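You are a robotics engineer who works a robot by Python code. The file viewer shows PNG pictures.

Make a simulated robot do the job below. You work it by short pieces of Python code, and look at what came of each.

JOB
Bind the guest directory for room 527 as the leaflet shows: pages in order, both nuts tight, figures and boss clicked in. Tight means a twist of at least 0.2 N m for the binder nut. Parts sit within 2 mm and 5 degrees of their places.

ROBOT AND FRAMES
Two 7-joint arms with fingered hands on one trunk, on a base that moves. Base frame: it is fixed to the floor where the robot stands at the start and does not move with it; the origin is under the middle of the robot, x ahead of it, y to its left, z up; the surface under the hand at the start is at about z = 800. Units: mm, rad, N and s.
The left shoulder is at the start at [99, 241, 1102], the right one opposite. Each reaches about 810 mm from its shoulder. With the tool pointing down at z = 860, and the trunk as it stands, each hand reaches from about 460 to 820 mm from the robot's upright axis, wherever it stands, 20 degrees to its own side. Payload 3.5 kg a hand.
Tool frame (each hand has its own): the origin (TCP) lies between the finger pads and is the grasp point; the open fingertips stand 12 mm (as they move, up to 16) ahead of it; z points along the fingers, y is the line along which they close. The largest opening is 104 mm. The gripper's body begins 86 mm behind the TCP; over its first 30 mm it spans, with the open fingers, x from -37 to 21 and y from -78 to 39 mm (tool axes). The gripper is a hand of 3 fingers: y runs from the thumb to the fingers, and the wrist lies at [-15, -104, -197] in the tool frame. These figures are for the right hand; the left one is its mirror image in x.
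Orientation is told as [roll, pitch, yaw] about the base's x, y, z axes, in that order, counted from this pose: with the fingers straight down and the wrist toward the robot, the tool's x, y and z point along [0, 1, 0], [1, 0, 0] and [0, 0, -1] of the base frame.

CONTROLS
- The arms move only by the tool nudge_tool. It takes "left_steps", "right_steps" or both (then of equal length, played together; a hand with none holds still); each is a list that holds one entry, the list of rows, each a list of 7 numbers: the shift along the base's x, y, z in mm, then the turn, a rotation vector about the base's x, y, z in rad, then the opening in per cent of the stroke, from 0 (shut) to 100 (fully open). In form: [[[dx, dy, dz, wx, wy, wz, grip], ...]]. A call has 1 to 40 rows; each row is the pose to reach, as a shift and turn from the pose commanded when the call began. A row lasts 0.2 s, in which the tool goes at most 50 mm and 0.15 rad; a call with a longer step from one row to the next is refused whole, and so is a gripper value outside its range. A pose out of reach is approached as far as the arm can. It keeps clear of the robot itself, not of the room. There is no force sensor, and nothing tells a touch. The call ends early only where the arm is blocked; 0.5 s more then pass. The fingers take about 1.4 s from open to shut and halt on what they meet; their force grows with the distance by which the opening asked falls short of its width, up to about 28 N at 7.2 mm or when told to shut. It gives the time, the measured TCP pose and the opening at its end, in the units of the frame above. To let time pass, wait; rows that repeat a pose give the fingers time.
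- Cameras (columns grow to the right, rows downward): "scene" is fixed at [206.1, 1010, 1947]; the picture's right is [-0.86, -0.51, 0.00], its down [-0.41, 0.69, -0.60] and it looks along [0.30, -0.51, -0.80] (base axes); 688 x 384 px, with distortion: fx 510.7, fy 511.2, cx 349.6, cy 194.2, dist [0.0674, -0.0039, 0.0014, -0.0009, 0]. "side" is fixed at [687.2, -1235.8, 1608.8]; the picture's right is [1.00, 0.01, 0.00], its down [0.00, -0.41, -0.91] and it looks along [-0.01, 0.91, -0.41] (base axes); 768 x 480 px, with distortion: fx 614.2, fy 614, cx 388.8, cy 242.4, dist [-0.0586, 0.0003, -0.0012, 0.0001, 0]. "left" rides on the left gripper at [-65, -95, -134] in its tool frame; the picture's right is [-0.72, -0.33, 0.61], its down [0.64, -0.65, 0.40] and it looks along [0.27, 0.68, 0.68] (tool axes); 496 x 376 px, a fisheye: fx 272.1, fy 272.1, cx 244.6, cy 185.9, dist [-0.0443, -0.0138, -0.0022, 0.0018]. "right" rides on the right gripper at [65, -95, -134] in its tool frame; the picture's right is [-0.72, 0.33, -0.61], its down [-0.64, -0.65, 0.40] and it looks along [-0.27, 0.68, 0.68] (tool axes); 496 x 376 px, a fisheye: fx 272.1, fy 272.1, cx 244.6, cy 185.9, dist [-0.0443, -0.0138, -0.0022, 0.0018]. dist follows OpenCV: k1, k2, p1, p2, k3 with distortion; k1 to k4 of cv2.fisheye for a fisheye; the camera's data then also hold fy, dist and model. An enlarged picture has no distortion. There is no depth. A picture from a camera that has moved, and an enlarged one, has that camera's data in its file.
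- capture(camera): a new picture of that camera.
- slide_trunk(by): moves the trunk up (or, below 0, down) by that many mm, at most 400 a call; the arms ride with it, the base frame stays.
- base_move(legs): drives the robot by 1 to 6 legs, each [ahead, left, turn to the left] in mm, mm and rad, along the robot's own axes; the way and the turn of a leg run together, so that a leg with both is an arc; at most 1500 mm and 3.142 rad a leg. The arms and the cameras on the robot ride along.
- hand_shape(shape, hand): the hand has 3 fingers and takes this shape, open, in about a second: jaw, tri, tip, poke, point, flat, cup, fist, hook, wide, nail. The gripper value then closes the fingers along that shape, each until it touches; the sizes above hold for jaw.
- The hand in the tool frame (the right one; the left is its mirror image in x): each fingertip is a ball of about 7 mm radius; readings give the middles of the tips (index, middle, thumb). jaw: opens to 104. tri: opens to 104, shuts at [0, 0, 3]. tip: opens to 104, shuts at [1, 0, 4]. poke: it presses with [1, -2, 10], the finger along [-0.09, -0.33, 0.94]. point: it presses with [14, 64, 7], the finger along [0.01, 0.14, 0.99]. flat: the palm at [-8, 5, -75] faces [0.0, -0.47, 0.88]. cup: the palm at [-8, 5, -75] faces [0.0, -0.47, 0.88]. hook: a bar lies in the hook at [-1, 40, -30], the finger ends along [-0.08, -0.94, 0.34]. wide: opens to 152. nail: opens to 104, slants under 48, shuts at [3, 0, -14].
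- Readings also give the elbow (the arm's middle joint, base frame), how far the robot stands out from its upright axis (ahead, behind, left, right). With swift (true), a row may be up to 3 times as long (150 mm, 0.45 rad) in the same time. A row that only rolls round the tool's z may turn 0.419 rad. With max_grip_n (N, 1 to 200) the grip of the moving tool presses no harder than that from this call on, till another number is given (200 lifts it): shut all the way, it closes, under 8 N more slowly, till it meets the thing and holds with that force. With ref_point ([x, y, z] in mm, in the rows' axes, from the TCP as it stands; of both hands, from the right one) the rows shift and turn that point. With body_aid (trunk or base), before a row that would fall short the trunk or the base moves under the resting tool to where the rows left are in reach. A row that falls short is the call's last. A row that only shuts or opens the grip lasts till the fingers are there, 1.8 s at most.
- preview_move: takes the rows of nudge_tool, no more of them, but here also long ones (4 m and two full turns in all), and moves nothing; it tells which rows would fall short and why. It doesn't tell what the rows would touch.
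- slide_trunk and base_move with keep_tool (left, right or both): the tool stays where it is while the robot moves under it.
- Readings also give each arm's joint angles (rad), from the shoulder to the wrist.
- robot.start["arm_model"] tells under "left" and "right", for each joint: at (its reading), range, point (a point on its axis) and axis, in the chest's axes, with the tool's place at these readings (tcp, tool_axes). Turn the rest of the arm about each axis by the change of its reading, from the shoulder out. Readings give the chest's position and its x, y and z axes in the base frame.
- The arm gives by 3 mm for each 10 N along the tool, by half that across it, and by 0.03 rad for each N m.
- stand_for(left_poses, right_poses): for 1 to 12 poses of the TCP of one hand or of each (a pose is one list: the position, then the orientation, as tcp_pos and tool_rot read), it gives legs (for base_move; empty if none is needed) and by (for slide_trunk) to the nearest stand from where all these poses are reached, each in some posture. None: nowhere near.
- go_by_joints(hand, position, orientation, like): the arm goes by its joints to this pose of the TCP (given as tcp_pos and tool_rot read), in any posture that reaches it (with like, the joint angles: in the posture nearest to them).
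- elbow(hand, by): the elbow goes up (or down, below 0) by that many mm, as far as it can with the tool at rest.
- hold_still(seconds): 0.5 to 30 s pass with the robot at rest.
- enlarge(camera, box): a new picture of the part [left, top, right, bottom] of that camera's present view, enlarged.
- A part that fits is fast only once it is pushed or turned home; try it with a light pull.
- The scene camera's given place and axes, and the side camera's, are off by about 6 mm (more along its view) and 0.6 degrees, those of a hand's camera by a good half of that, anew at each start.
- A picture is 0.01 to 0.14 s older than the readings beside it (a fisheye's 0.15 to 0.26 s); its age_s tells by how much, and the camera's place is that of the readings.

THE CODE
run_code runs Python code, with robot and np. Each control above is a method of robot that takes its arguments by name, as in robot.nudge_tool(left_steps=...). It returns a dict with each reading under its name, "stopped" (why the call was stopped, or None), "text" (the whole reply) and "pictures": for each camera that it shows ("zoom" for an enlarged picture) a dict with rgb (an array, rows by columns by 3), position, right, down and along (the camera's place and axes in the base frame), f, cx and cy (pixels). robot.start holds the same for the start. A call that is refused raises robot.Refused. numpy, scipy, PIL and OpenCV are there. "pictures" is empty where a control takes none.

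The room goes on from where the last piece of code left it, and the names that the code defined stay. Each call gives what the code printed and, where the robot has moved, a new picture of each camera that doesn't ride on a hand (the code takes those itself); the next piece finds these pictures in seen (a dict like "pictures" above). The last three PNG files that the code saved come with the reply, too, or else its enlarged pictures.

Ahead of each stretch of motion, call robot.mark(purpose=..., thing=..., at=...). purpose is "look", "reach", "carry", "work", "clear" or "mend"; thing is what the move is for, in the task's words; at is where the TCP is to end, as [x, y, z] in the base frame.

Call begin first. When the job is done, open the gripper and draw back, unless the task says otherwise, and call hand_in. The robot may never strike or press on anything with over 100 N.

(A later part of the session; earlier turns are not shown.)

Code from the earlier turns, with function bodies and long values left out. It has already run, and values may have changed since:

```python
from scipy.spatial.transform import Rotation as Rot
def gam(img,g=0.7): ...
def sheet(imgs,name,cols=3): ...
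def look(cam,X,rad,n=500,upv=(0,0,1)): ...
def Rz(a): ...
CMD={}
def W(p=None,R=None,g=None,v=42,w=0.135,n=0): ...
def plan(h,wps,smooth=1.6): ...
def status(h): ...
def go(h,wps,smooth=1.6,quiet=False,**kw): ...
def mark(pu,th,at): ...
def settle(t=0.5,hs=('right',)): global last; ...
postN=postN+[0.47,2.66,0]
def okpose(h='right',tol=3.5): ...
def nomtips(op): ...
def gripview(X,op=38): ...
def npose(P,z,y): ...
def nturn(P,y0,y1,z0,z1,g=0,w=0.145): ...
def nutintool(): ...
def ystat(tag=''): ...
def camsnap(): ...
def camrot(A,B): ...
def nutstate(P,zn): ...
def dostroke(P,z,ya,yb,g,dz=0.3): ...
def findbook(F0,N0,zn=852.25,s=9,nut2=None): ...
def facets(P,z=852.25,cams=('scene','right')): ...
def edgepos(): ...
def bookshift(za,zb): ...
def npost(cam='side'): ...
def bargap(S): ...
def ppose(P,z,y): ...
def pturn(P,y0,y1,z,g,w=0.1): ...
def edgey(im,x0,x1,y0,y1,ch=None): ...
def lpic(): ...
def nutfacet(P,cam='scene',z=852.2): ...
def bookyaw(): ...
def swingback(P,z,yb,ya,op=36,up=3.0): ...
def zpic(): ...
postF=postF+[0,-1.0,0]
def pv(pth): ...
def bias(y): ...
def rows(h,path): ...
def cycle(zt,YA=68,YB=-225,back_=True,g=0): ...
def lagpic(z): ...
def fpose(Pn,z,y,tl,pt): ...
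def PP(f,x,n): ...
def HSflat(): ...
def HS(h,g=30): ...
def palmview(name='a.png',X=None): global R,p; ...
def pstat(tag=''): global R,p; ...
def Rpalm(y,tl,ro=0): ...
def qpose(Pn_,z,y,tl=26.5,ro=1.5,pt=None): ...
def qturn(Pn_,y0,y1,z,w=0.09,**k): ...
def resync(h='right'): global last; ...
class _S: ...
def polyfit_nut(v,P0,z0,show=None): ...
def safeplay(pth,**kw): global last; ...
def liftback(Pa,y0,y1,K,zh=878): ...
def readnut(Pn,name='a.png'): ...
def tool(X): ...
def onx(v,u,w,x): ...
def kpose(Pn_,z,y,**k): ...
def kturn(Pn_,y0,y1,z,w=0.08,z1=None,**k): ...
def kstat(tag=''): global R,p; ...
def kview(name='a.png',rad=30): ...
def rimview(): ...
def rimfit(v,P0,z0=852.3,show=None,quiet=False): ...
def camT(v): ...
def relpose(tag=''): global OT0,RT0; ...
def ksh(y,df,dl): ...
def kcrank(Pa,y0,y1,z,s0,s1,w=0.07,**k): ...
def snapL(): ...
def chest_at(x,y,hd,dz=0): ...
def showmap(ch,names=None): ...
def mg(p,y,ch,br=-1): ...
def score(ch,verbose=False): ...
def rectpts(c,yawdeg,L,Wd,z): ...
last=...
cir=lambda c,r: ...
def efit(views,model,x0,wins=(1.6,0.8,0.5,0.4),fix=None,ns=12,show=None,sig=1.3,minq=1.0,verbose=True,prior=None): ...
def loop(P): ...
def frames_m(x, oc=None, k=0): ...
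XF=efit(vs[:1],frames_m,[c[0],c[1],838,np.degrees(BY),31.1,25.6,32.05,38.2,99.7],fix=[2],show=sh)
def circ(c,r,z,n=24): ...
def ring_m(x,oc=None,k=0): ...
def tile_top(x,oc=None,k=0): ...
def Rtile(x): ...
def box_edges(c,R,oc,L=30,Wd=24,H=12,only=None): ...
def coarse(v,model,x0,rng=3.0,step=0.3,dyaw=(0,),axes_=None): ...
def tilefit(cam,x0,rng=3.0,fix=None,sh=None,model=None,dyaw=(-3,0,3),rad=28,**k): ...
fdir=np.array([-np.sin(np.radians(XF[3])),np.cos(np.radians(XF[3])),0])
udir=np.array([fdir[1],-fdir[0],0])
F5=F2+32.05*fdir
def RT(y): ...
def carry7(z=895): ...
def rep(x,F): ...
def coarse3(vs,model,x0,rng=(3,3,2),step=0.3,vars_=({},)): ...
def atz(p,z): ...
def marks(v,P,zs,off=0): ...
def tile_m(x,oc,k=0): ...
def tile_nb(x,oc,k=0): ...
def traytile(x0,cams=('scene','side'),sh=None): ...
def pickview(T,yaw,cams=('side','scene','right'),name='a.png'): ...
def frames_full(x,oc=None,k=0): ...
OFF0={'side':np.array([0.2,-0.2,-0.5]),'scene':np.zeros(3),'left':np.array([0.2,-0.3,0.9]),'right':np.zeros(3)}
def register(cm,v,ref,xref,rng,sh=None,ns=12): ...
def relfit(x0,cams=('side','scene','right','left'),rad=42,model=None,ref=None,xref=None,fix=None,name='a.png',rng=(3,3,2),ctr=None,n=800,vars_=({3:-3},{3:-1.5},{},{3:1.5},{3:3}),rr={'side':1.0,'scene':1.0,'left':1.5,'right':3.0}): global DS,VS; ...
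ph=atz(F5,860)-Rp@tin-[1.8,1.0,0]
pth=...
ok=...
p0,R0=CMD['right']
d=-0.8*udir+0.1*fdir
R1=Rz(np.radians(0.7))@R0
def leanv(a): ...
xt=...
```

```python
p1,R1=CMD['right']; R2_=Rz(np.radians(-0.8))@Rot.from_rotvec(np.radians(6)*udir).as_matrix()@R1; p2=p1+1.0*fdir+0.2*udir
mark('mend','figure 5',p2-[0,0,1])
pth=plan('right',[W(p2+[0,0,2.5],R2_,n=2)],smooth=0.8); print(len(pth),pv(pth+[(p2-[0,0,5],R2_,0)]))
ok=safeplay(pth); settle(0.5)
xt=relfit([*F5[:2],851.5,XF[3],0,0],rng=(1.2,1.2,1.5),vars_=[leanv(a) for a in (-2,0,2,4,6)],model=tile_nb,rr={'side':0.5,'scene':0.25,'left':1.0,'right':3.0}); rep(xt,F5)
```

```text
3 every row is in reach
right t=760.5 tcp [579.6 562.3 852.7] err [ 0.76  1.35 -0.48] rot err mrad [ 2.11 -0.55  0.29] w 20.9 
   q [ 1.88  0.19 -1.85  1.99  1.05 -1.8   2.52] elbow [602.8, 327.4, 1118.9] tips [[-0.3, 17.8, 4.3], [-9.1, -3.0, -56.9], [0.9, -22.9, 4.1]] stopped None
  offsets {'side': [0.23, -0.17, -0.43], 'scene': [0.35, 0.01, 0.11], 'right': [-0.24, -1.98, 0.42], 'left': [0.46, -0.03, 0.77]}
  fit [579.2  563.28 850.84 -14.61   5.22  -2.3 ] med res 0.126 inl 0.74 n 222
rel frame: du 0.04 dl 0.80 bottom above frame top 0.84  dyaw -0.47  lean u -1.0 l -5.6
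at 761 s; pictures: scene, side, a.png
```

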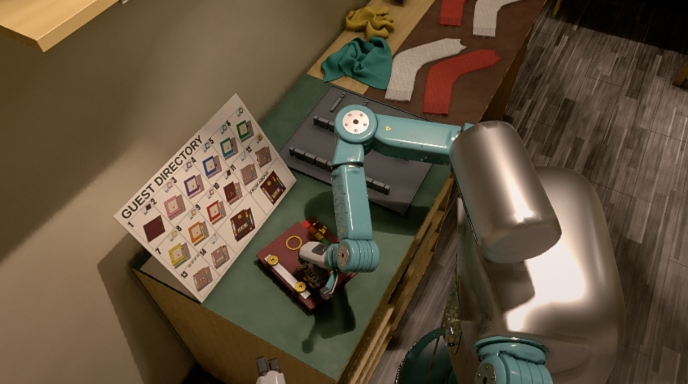

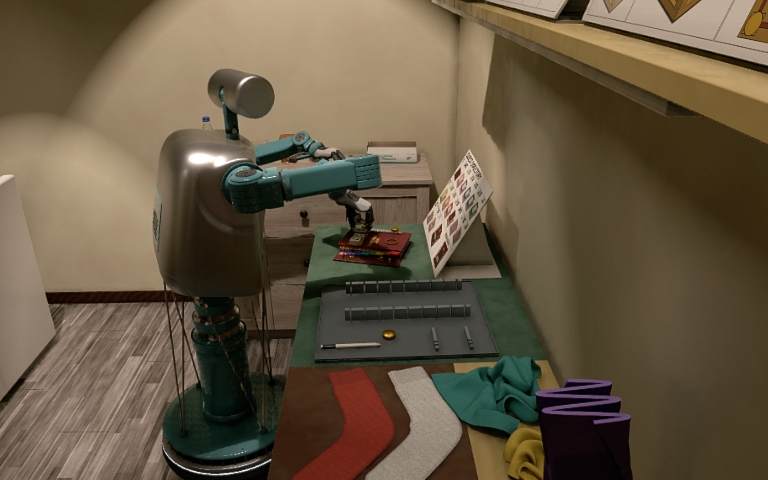

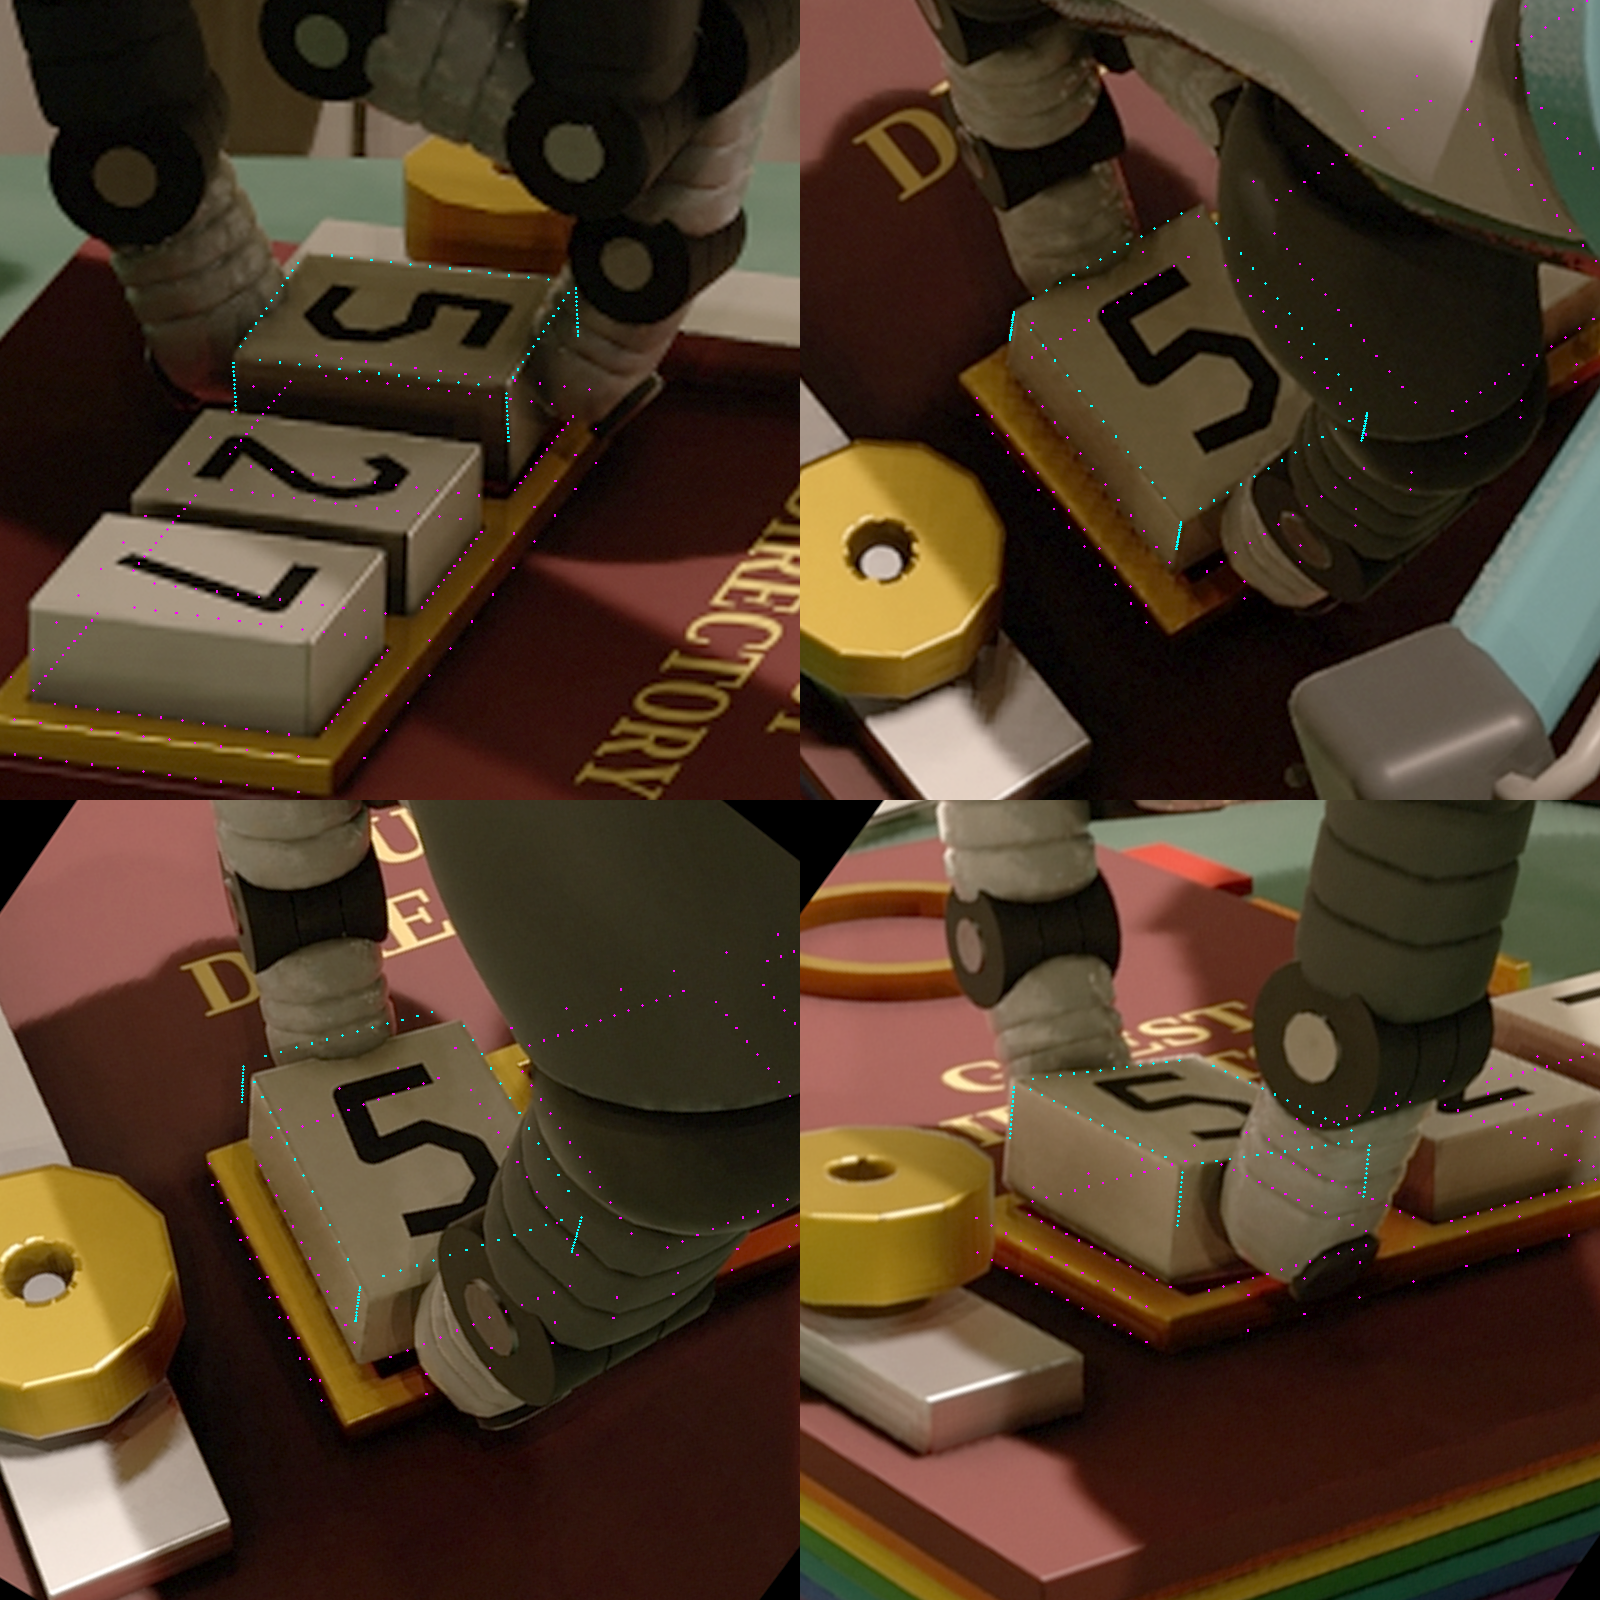

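```python
p3=p2-0.5*fdir; R3=Rz(np.radians(0.3))@Rot.from_rotvec(np.radians(-5.4)*udir).as_matrix()@R2_
pth=plan('right',[W(p3+[0,0,2.2],R3,n=1.5)],smooth=0.5)
ok=safeplay(pth); settle(0.5)
xt=relfit([*F5[:2],850.5,XF[3],0,0],rng=(1.2,1.2,1.2),vars_=[leanv(a) for a in (-3,-1,1,3)],model=tile_nb,rr={'side':0.5,'scene':0.25,'left':1.0,'right':3.0}); rep(xt,F5)
```

```text
right t=761.8 tcp [580.6 560.2 851.7] err [ 1.89 -0.27 -1.18] rot err mrad [ 1.27 -1.23  2.77] w 20.9 
   q [ 1.88  0.15 -1.84  1.92  1.11 -1.83  2.44] elbow [597.7, 338.7, 1120.0] tips [[-0.3, 17.8, 4.3], [-9.1, -3.0, -56.9], [-0.8, -22.3, 3.7]] stopped None
  offsets {'side': [0.05, -0.27, -0.62], 'scene': [0.25, -0.35, 0.23], 'right': [-0.47, -2.54, -0.7], 'left': [0.27, -0.17, 0.79]}
  fit [578.51 562.02 851.08 -13.78  -2.41  -2.66] med res 0.101 inl 0.78 n 220
rel frame: du -0.32 dl -0.59 bottom above frame top 1.08  dyaw 0.36  lean u -3.2 l 1.7
at 762 s; pictures: scene, side, a.png
```

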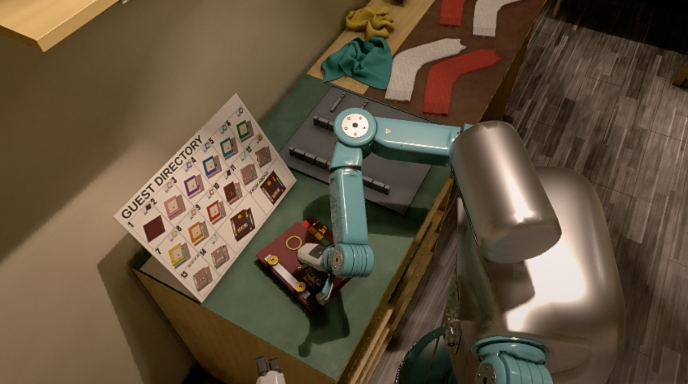

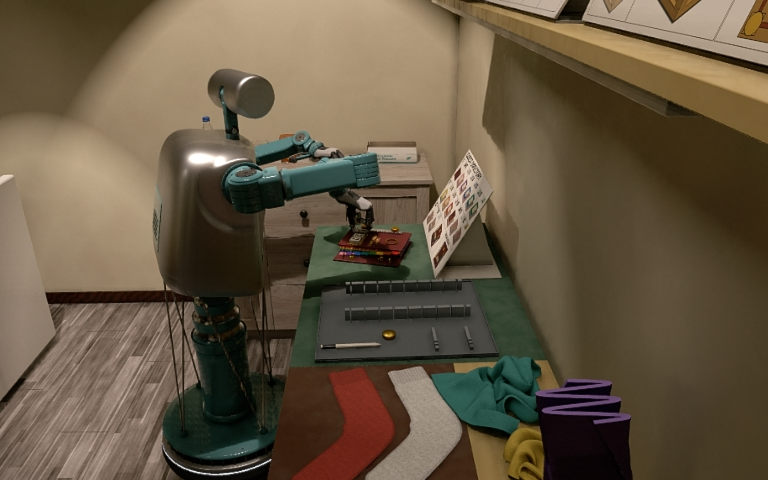

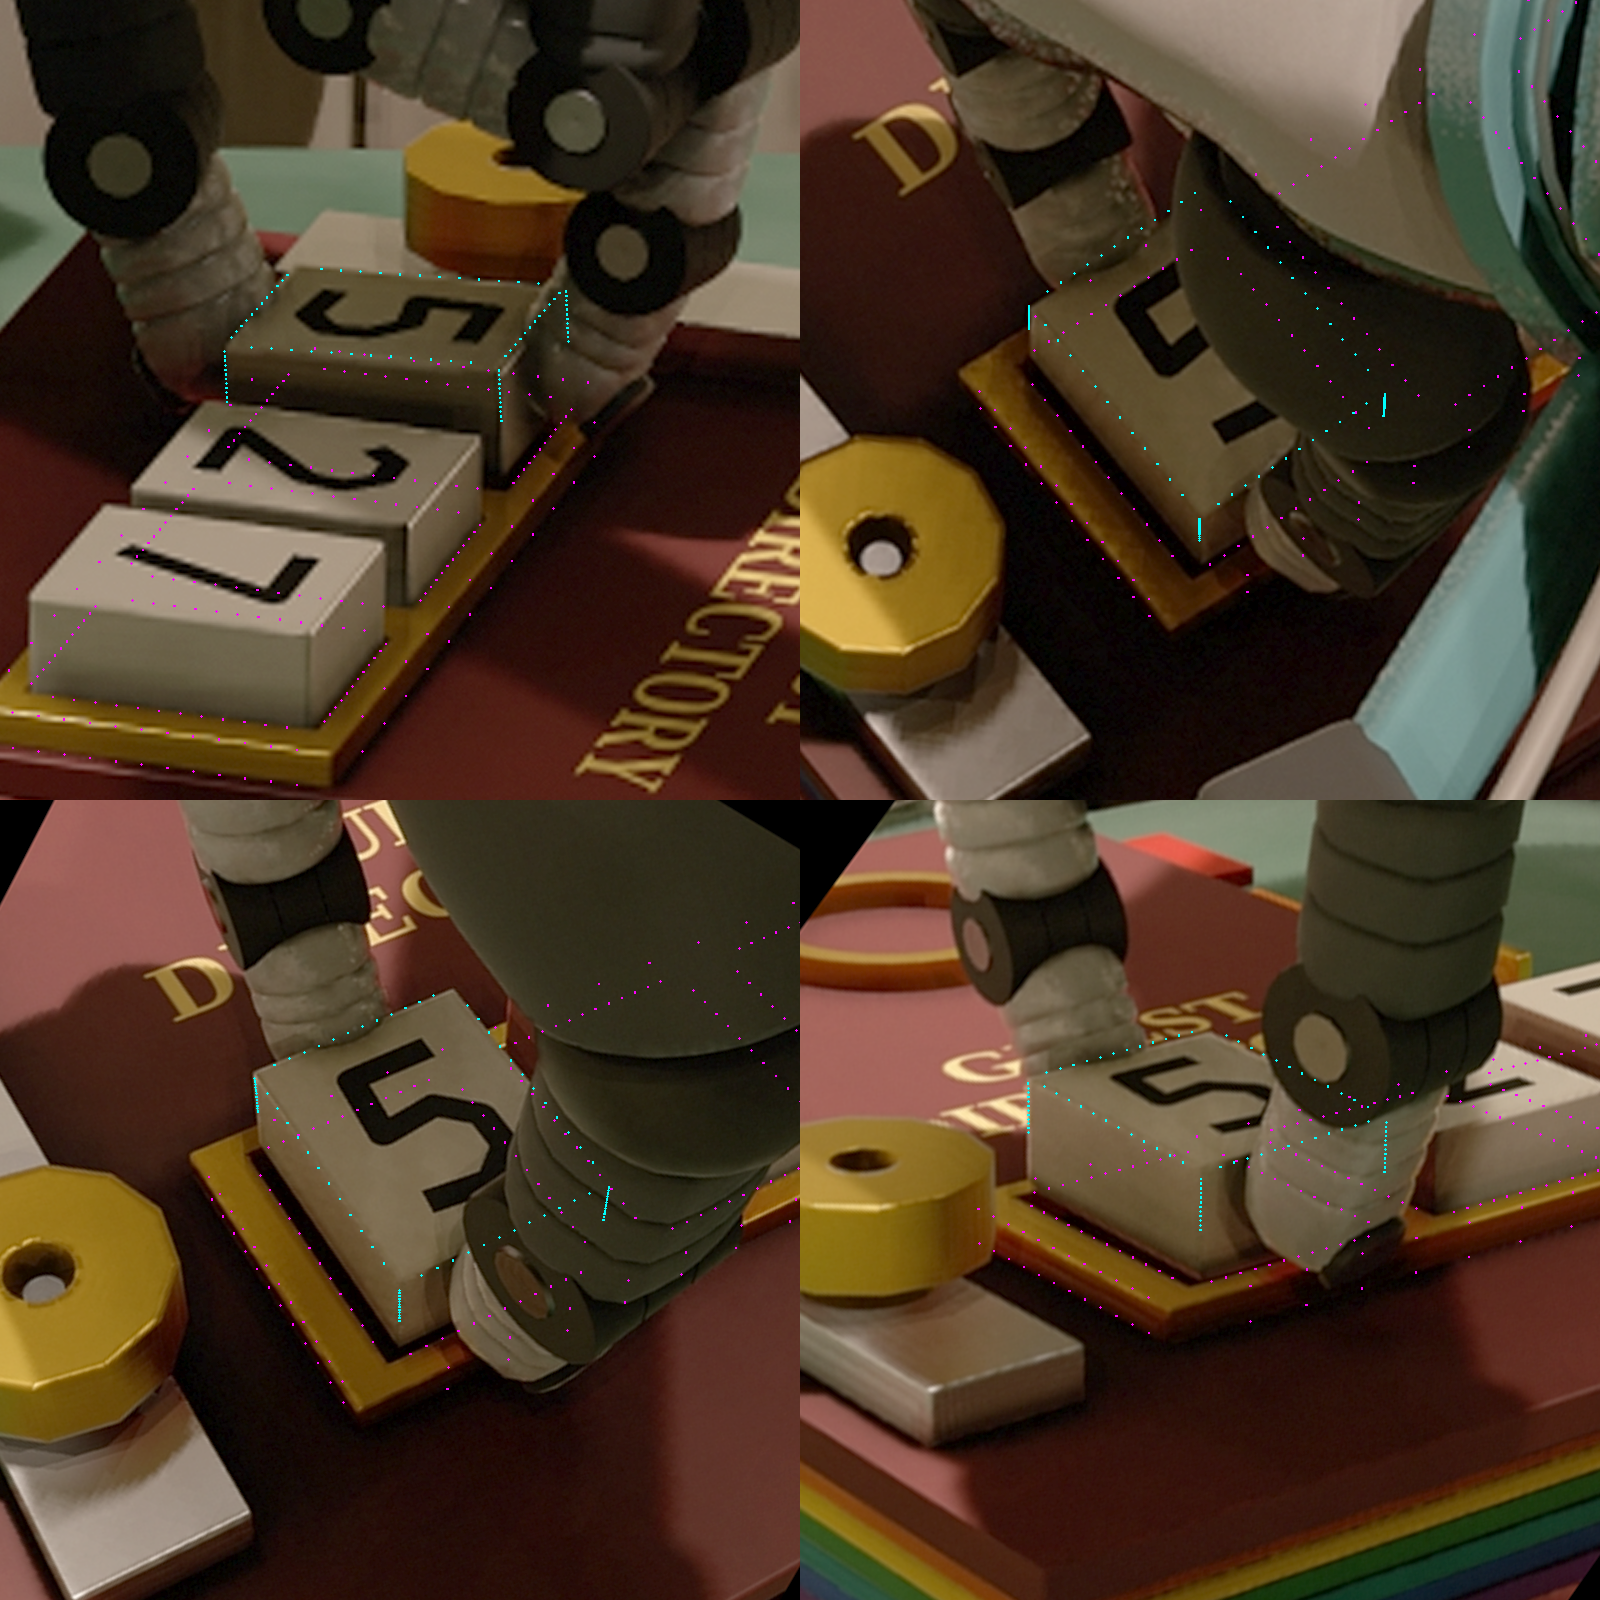

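```python
p4=p3+1.0*fdir-0.1*udir; R4=Rot.from_rotvec(np.radians(1.5)*fdir).as_matrix()@R3
mark('carry','figure 5',p4-[0,0,1])
ok=safeplay([(p4+[0,0,2.2],R4,0),(p4+[0,0,0.8],R4,0),(p4+[0,0,-0.8],R4,0)]); settle(0.5)
xt=relfit([*F5[:2],848.8,XF[3],0,0],rng=(1.2,1.2,1.5),vars_=[leanv(a) for a in (-5,-2.5,0,2.5,5)],model=tile_nb,rr={'side':0.5,'scene':0.25,'left':1.0,'right':3.0}); rep(xt,F5)
```

```text
right t=763.3 tcp [579.2 561.2 849.7] err [ 0.34 -0.26 -0.18] rot err mrad [-0.14 -2.1   0.72] w 20.9 
   q [ 1.87  0.16 -1.84  1.92  1.12 -1.81  2.43] elbow [597.2, 336.2, 1119.9] tips [[-0.3, 17.8, 4.3], [-9.1, -3.0, -56.9], [-0.8, -22.3, 3.7]] stopped None
  offsets {'side': [0.16, -0.28, -0.66], 'scene': [-0.28, -0.33, 0.05], 'right': [1.68, -2.85, 1.02], 'left': [0.37, -0.09, 0.77]}
  fit [578.71 563.17 848.43 -13.6    1.35   0.48] med res 0.150 inl 0.69 n 226
rel frame: du -0.40 dl 0.57 bottom above frame top -1.57  dyaw 0.55  lean u 0.8 l -1.2
at 763 s; pictures: scene, side, a.png
```

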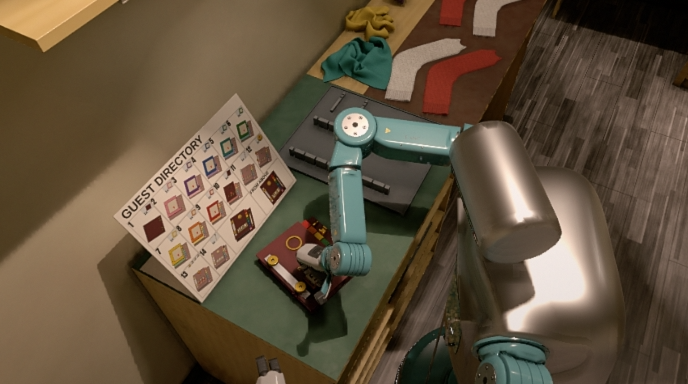

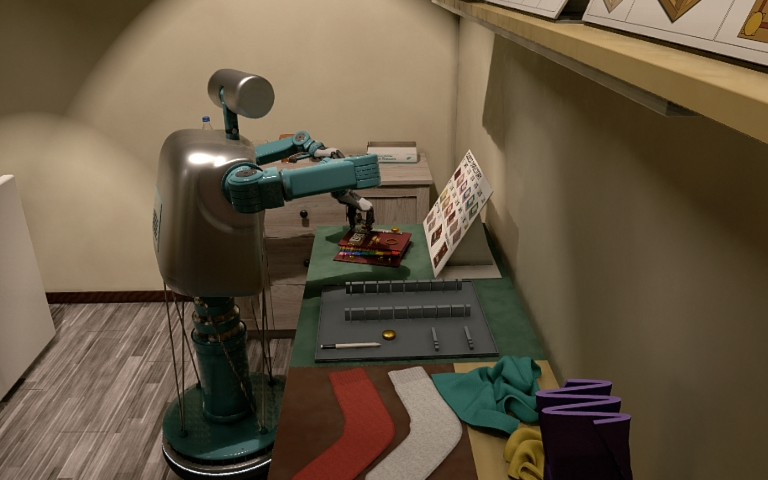

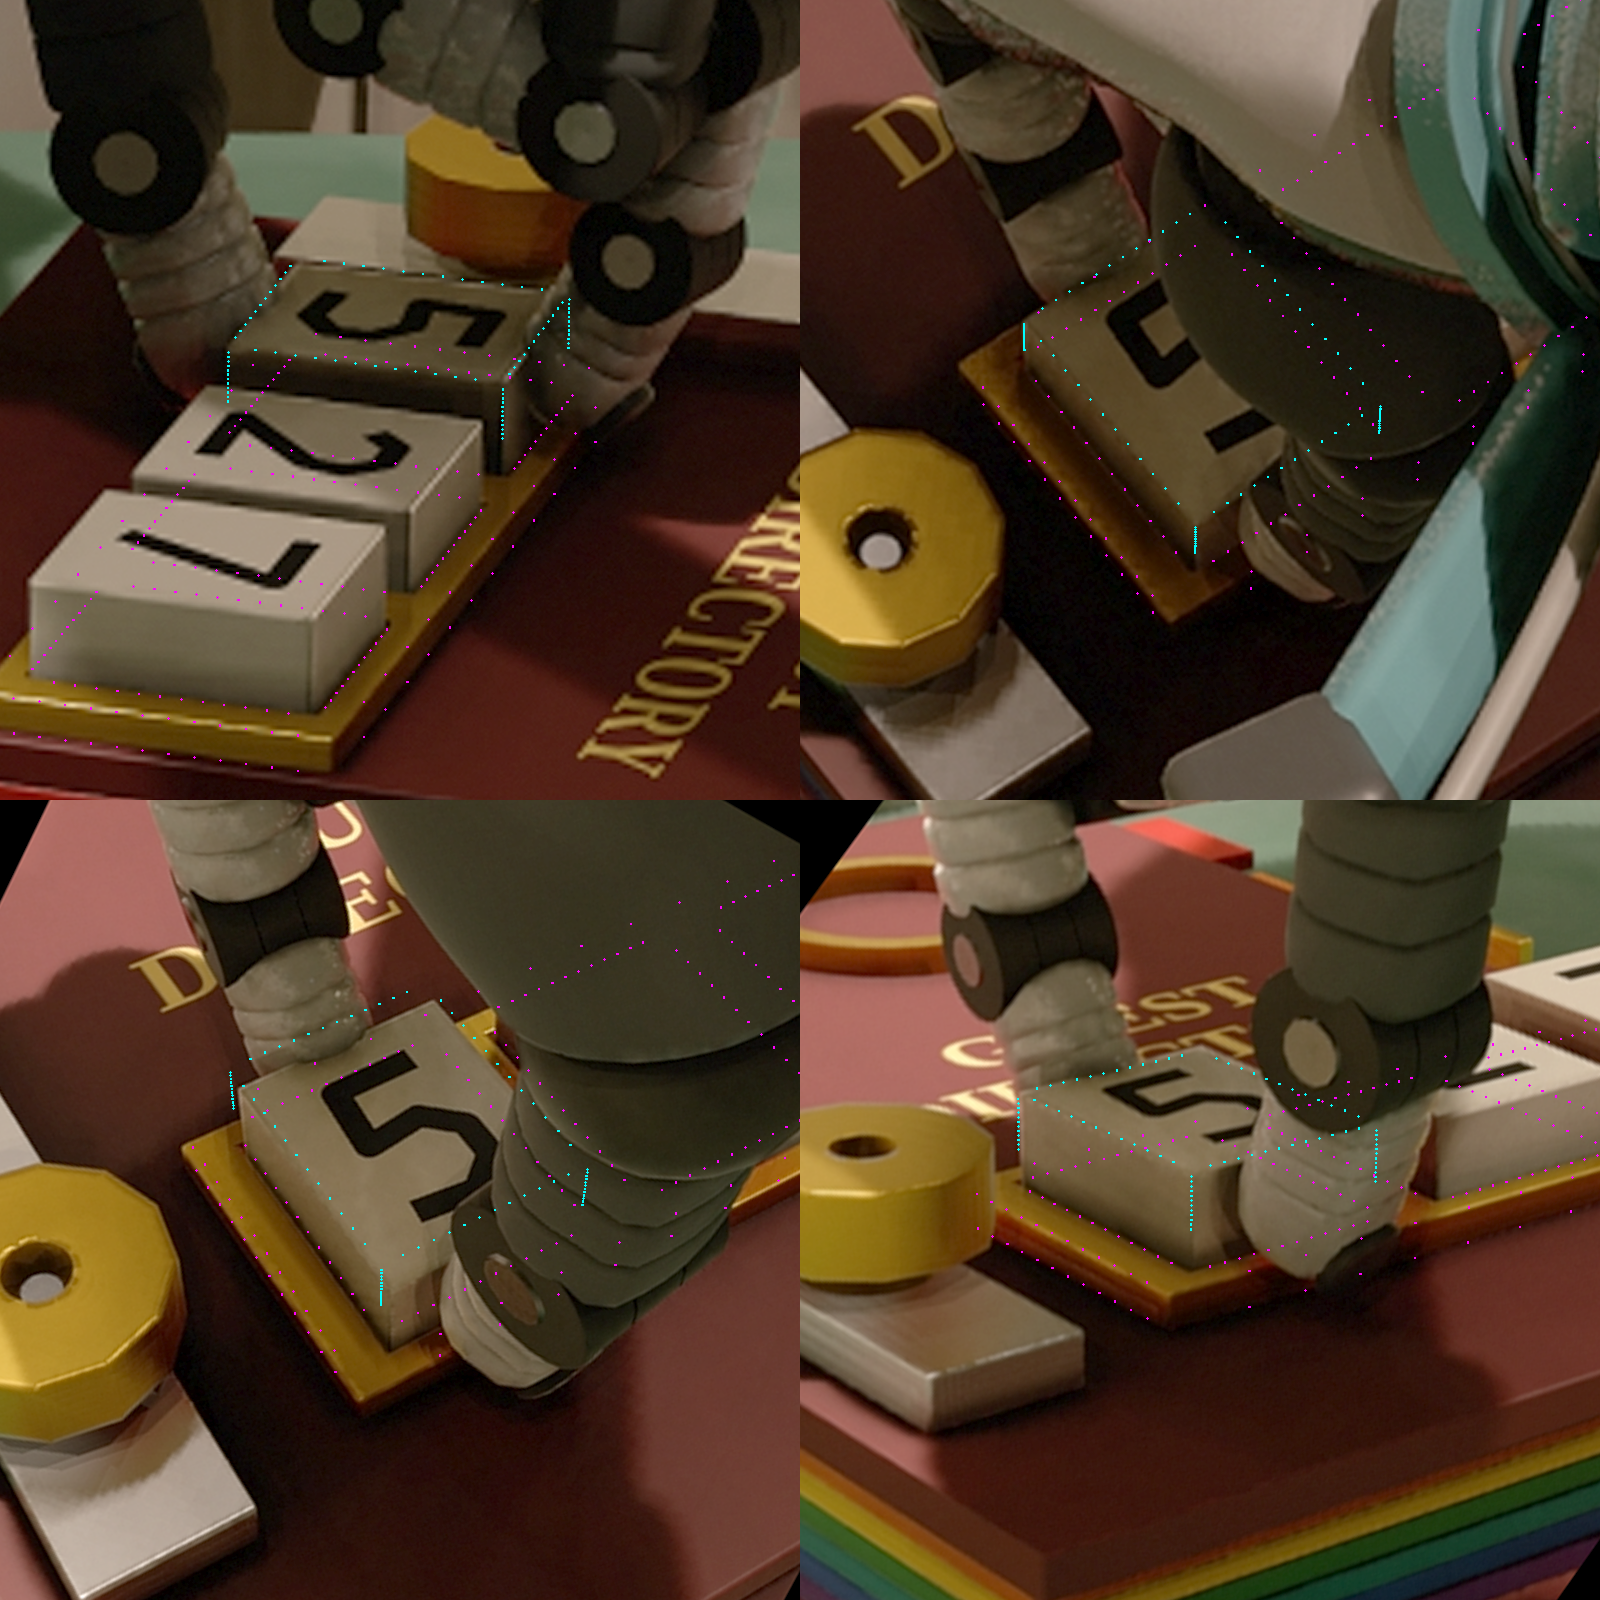

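```python
p5=p4+[0,0,-0.8]-0.3*fdir+0.2*udir
mark('work','figure 5',p5-[0,0,4.8])
ok=safeplay([(p5-[0,0,z],R4,0) for z in (1.6,3.2,4.8)],max_grip_n=9); status('right')
RR={'side':0.5,'scene':0.25,'left':1.0}
xt=relfit([*F5[:2],847.3,XF[3],0,0],cams=('side','scene','left'),rng=(0.9,0.9,1.5),vars_=({},),model=tile_nb,rr=RR); rep(xt,F5)
```

```text
right t=764.1 tcp [580.3 562.6 848.7] err [1.32 1.48 3.62] rot err mrad [ 1.58 -7.67 -0.22] w 21.6 
   q [ 1.87  0.16 -1.84  1.91  1.11 -1.81  2.43] elbow [600.2, 336.2, 1116.8] tips [[0.4, 16.3, 4.1], [-9.7, -3.0, -58.1], [-1.2, -21.7, 3.7]] stopped None
  offsets {'side': [0.14, -0.22, -0.53], 'scene': [-0.25, -0.21, 0.01], 'left': [0.17, -0.18, 0.66]}
  fit [578.75 563.14 848.11 -12.69   1.71  -0.13] med res 0.097 inl 0.80 n 176
rel frame: du -0.35 dl 0.55 bottom above frame top -1.89  dyaw 1.45  lean u 0.3 l -1.7
at 764 s; pictures: scene, side, a.png
```

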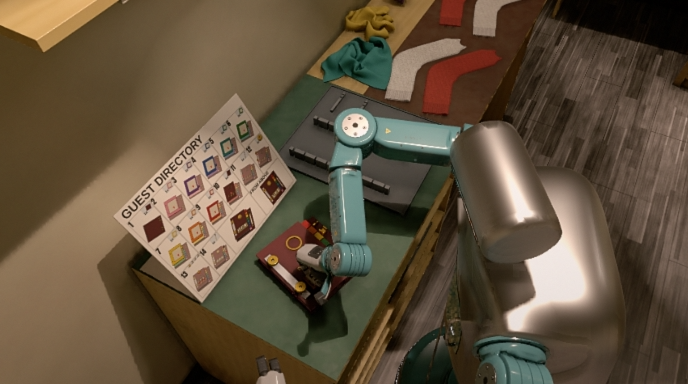

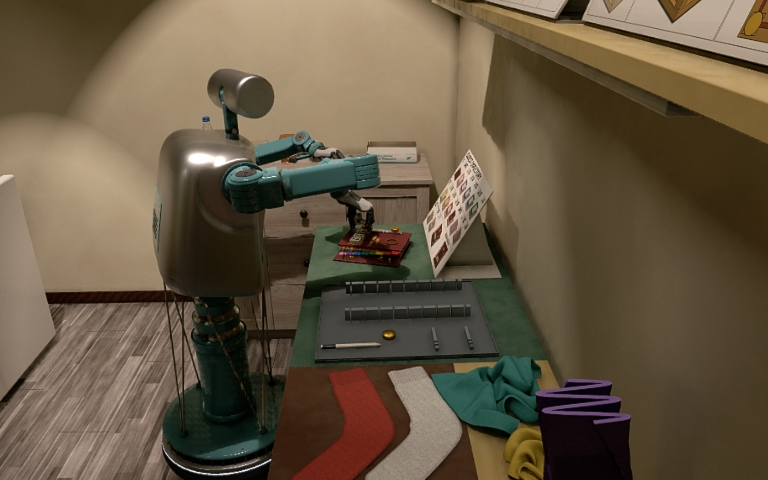

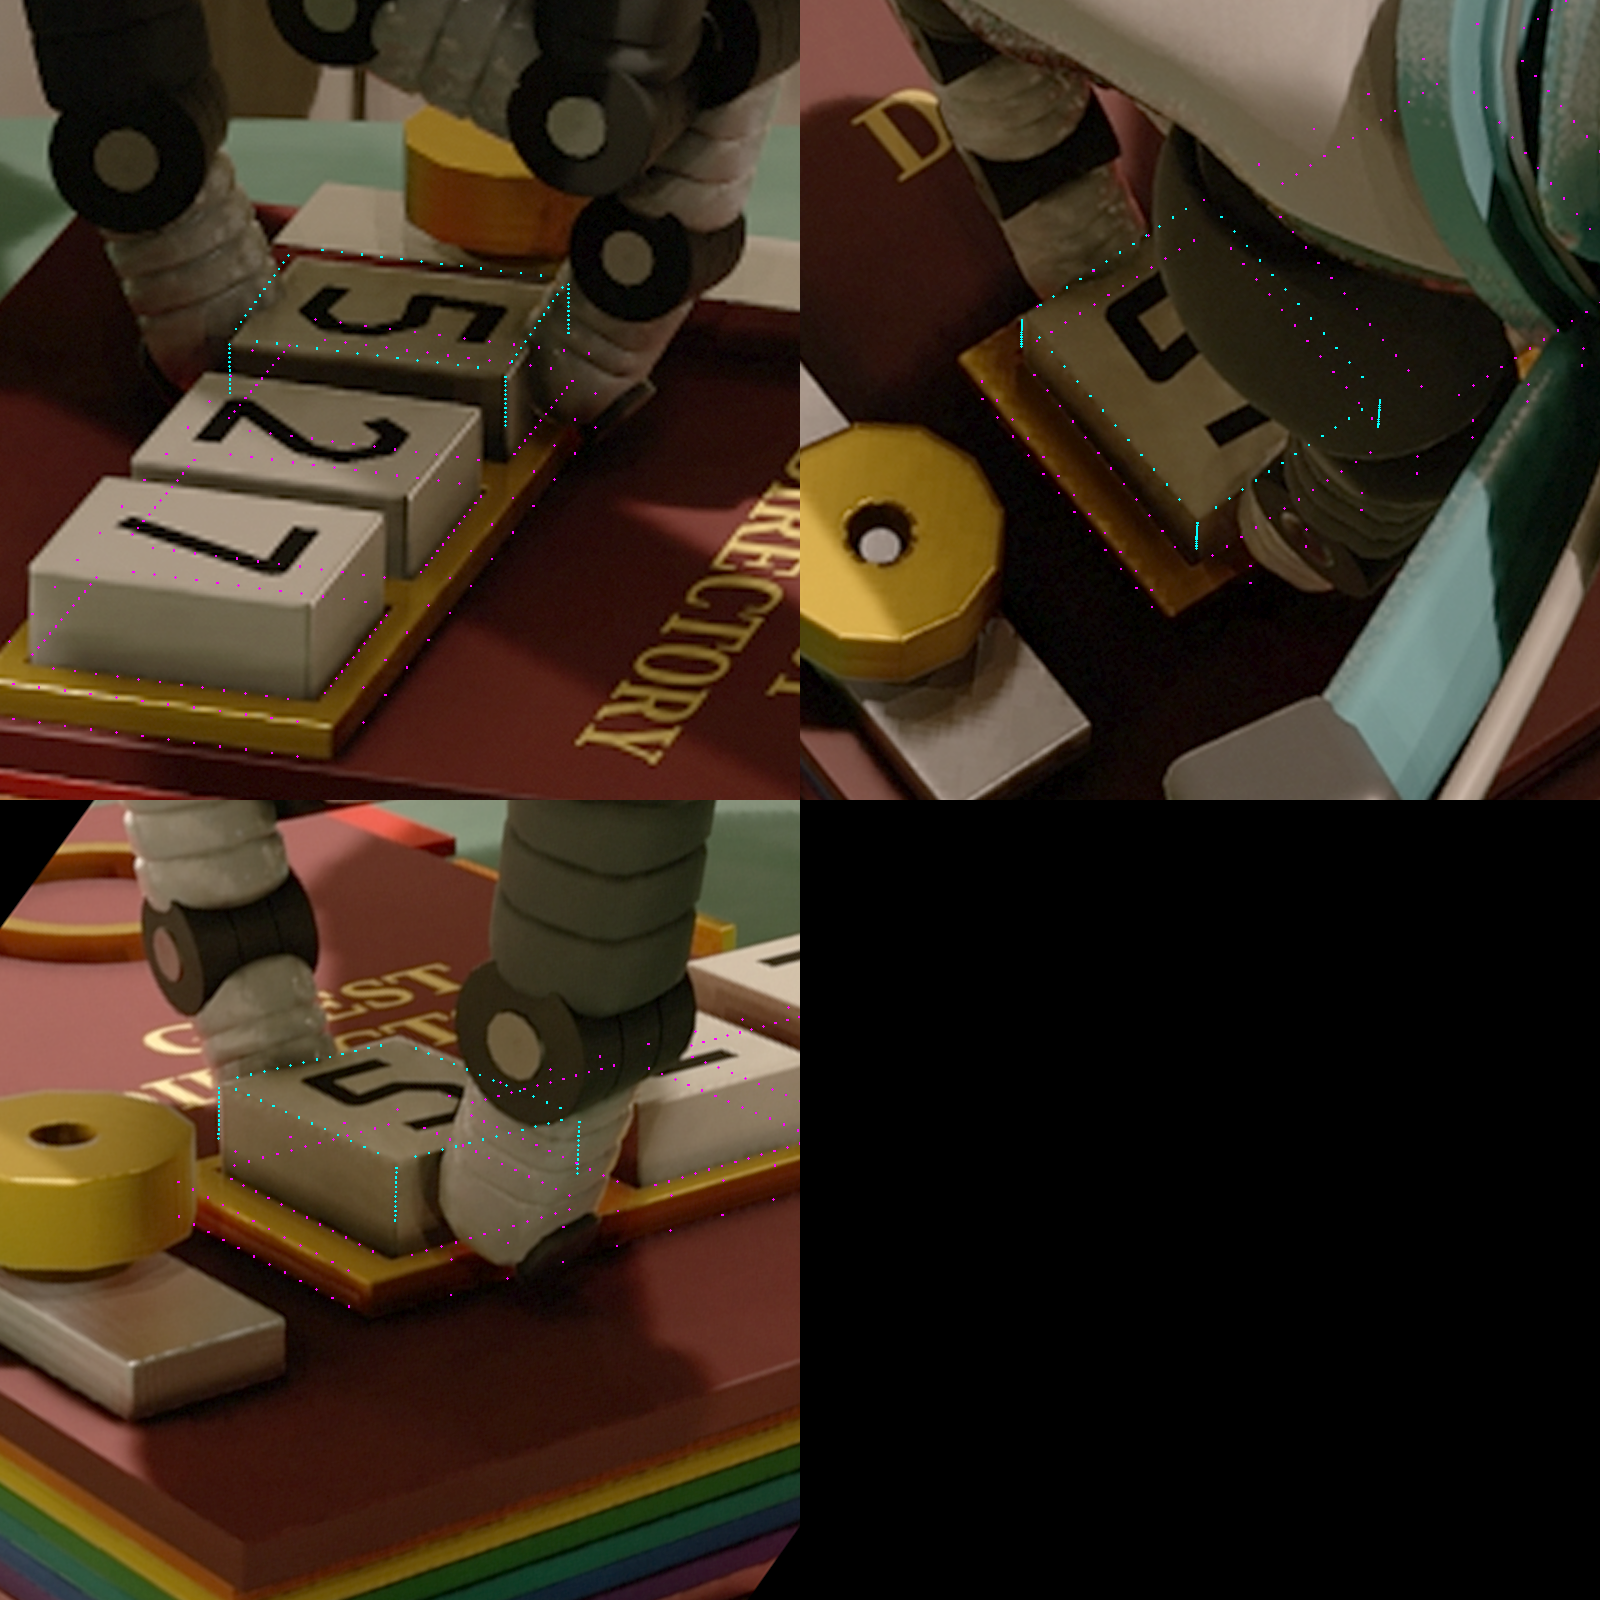

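```python
p6=p5-0.8*fdir+0.2*udir; R6=Rz(np.radians(-1.0))@R4
ok=safeplay([(p6-[0,0,z],R6,0) for z in (5.3,6.5)],max_grip_n=12); status('right')
xt=relfit([*F5[:2],847.3,XF[3],0,0],cams=('side','scene','left'),rng=(0.6,0.6,1.5),vars_=({},),model=tile_nb,rr=RR); rep(xt,F5)
```

```text
right t=765.1 tcp [580.2 560.1 849. ] err [ 1.22 -0.2   5.62] rot err mrad [ 7.23 -9.25 -3.63] w 19.3 
   q [ 1.87  0.16 -1.84  1.91  1.11 -1.82  2.45] elbow [600.8, 333.3, 1115.4] tips [[0.7, 12.7, 2.5], [-7.7, -3.3, -59.1], [-0.6, -20.8, 3.7]] stopped None
  offsets {'side': [-0.7, -0.22, -0.39], 'scene': [0.01, 0.41, -0.17], 'left': [1.37, 0.44, 1.17]}
  fit [577.97 563.21 848.76 -13.98   0.56  -1.81] med res 0.138 inl 0.72 n 138
rel frame: du -1.14 dl 0.43 bottom above frame top -1.24  dyaw 0.17  lean u -1.6 l -1.0
at 766 s; pictures: scene, side, a.png
```

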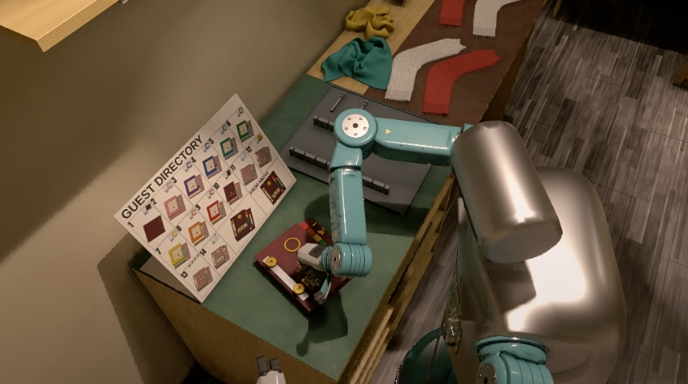

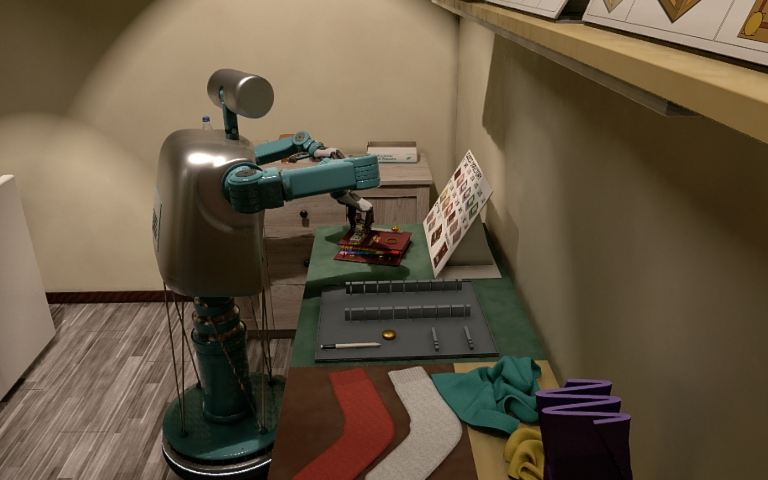

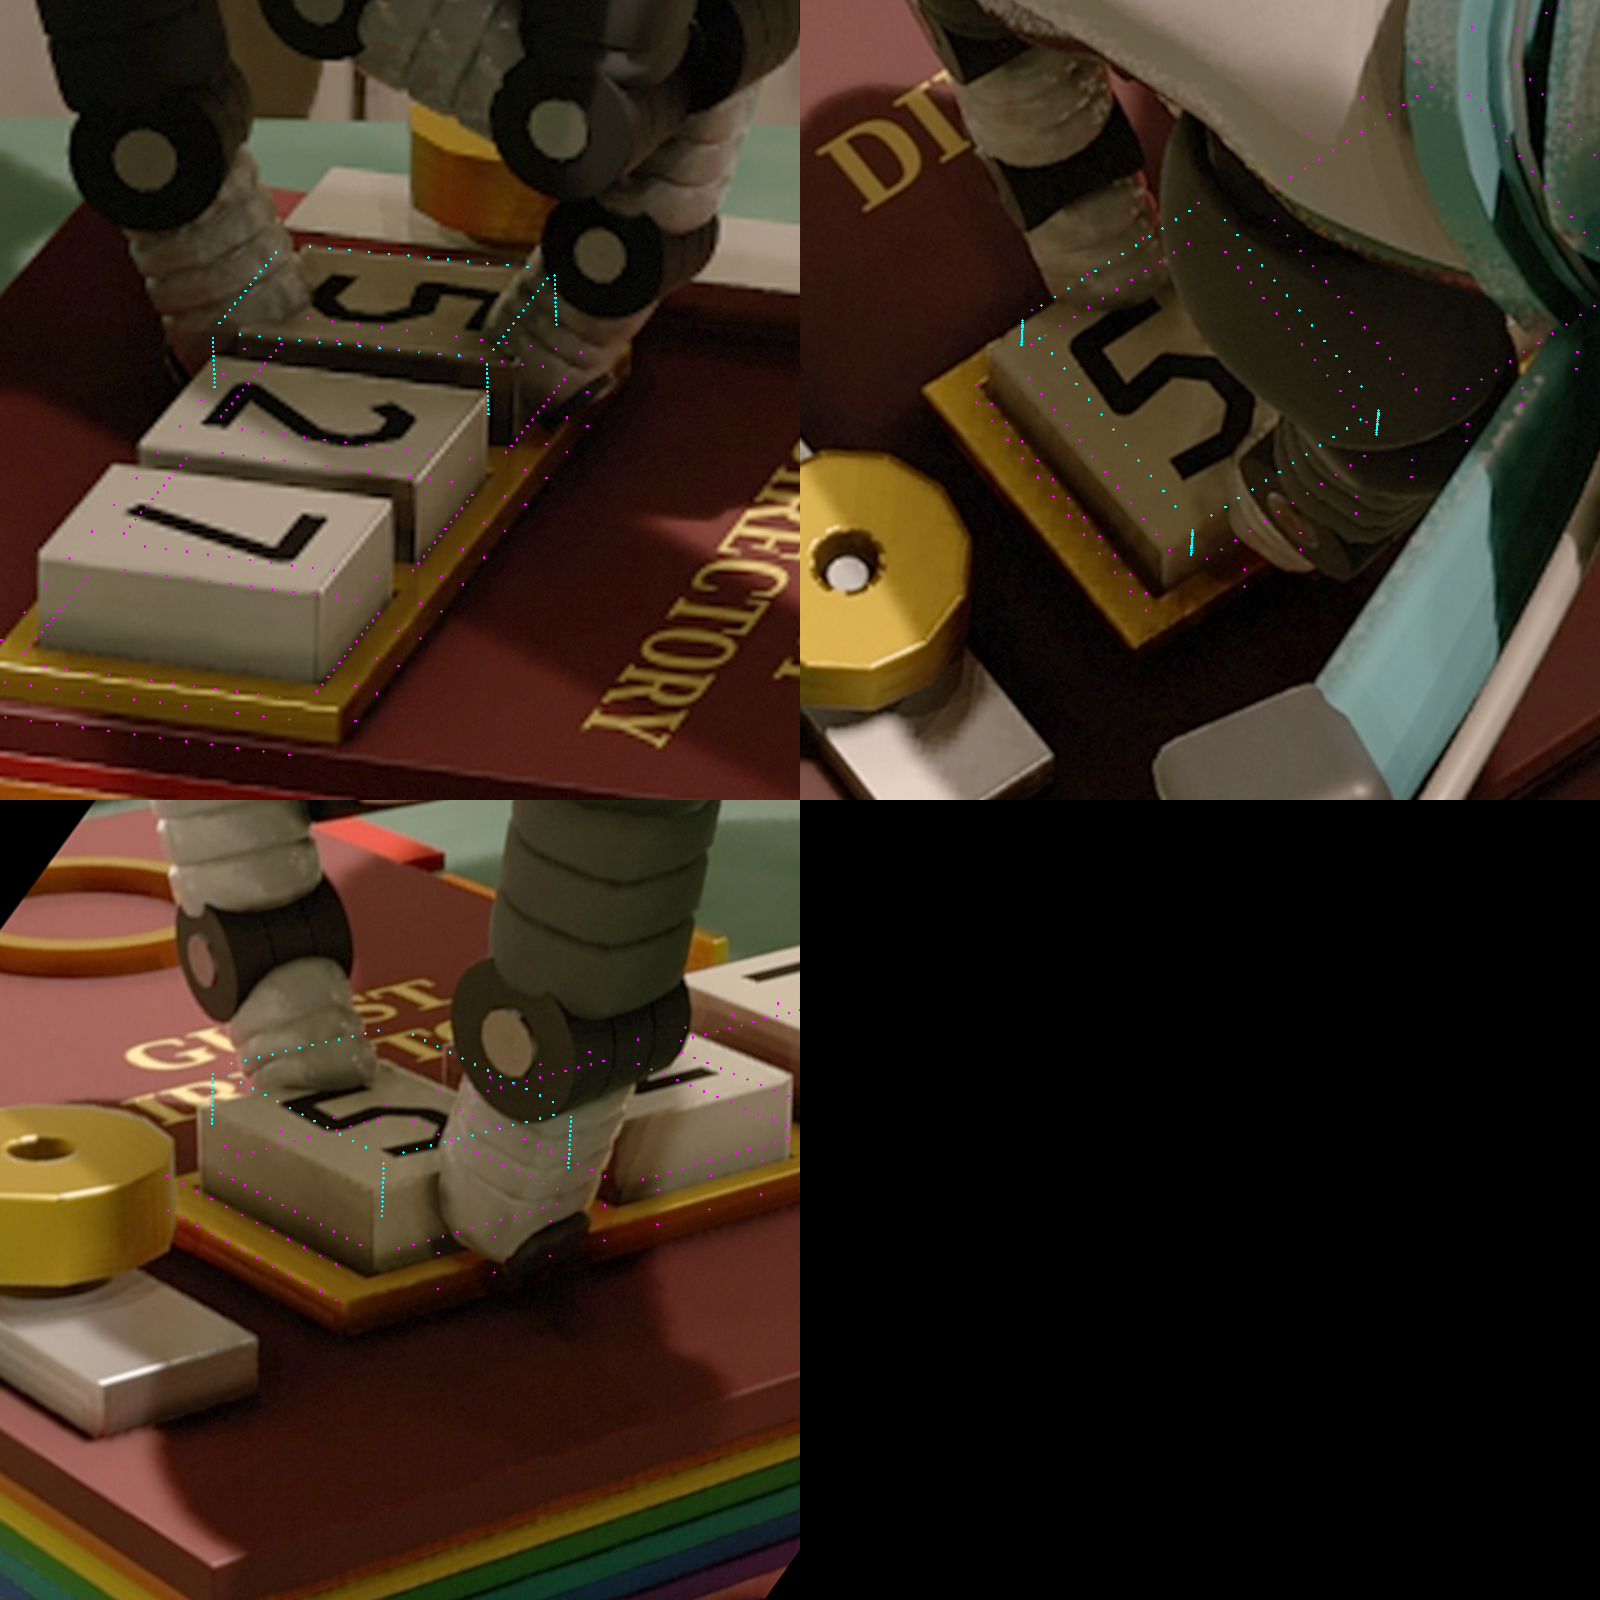

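```python
mark('mend','figure 5',p6+[0,0,35])
ok=safeplay([(p6-[0,0,0.5],R6,30),(p6+[0,0,0.5],R6,42),(p6+[0,0,1],R6,44)],max_grip_n=5); print(last['right_grip_width'])
if last['right_grip_width']>34:
    ok=safeplay([(p6+[0,0,z],R6,44) for z in (8,20,35)]); settle(0.5)
v,w=findbook(postF+5*fdir,postN+5*fdir,852.25,8,nut2=852.35)
sheet([gam(look(cm,F5+5*fdir,60,700)['rgb']) for cm in ('side','scene','right','left')],'a.png',2)
```

```text
42.8
right t=768.7 tcp [579.3 561.2 884.8] err [ 0.32  0.9  -0.08] rot err mrad [1.56 0.55 0.19] w 42.9 
   q [ 1.98  0.16 -1.82  1.92  1.23 -1.8   2.43] elbow [597.9, 334.0, 1153.0] tips [[0.5, 28.2, 3.8], [-8.9, -3.5, -47.1], [-0.3, -31.1, 2.9]] stopped None
scores 0.82 0.75
book [590.93 609.76 849.1 ] [688.2  584.96 849.1 ] dist 100.38 yaw -14.30
at 769 s; pictures: scene, side, a.png
```

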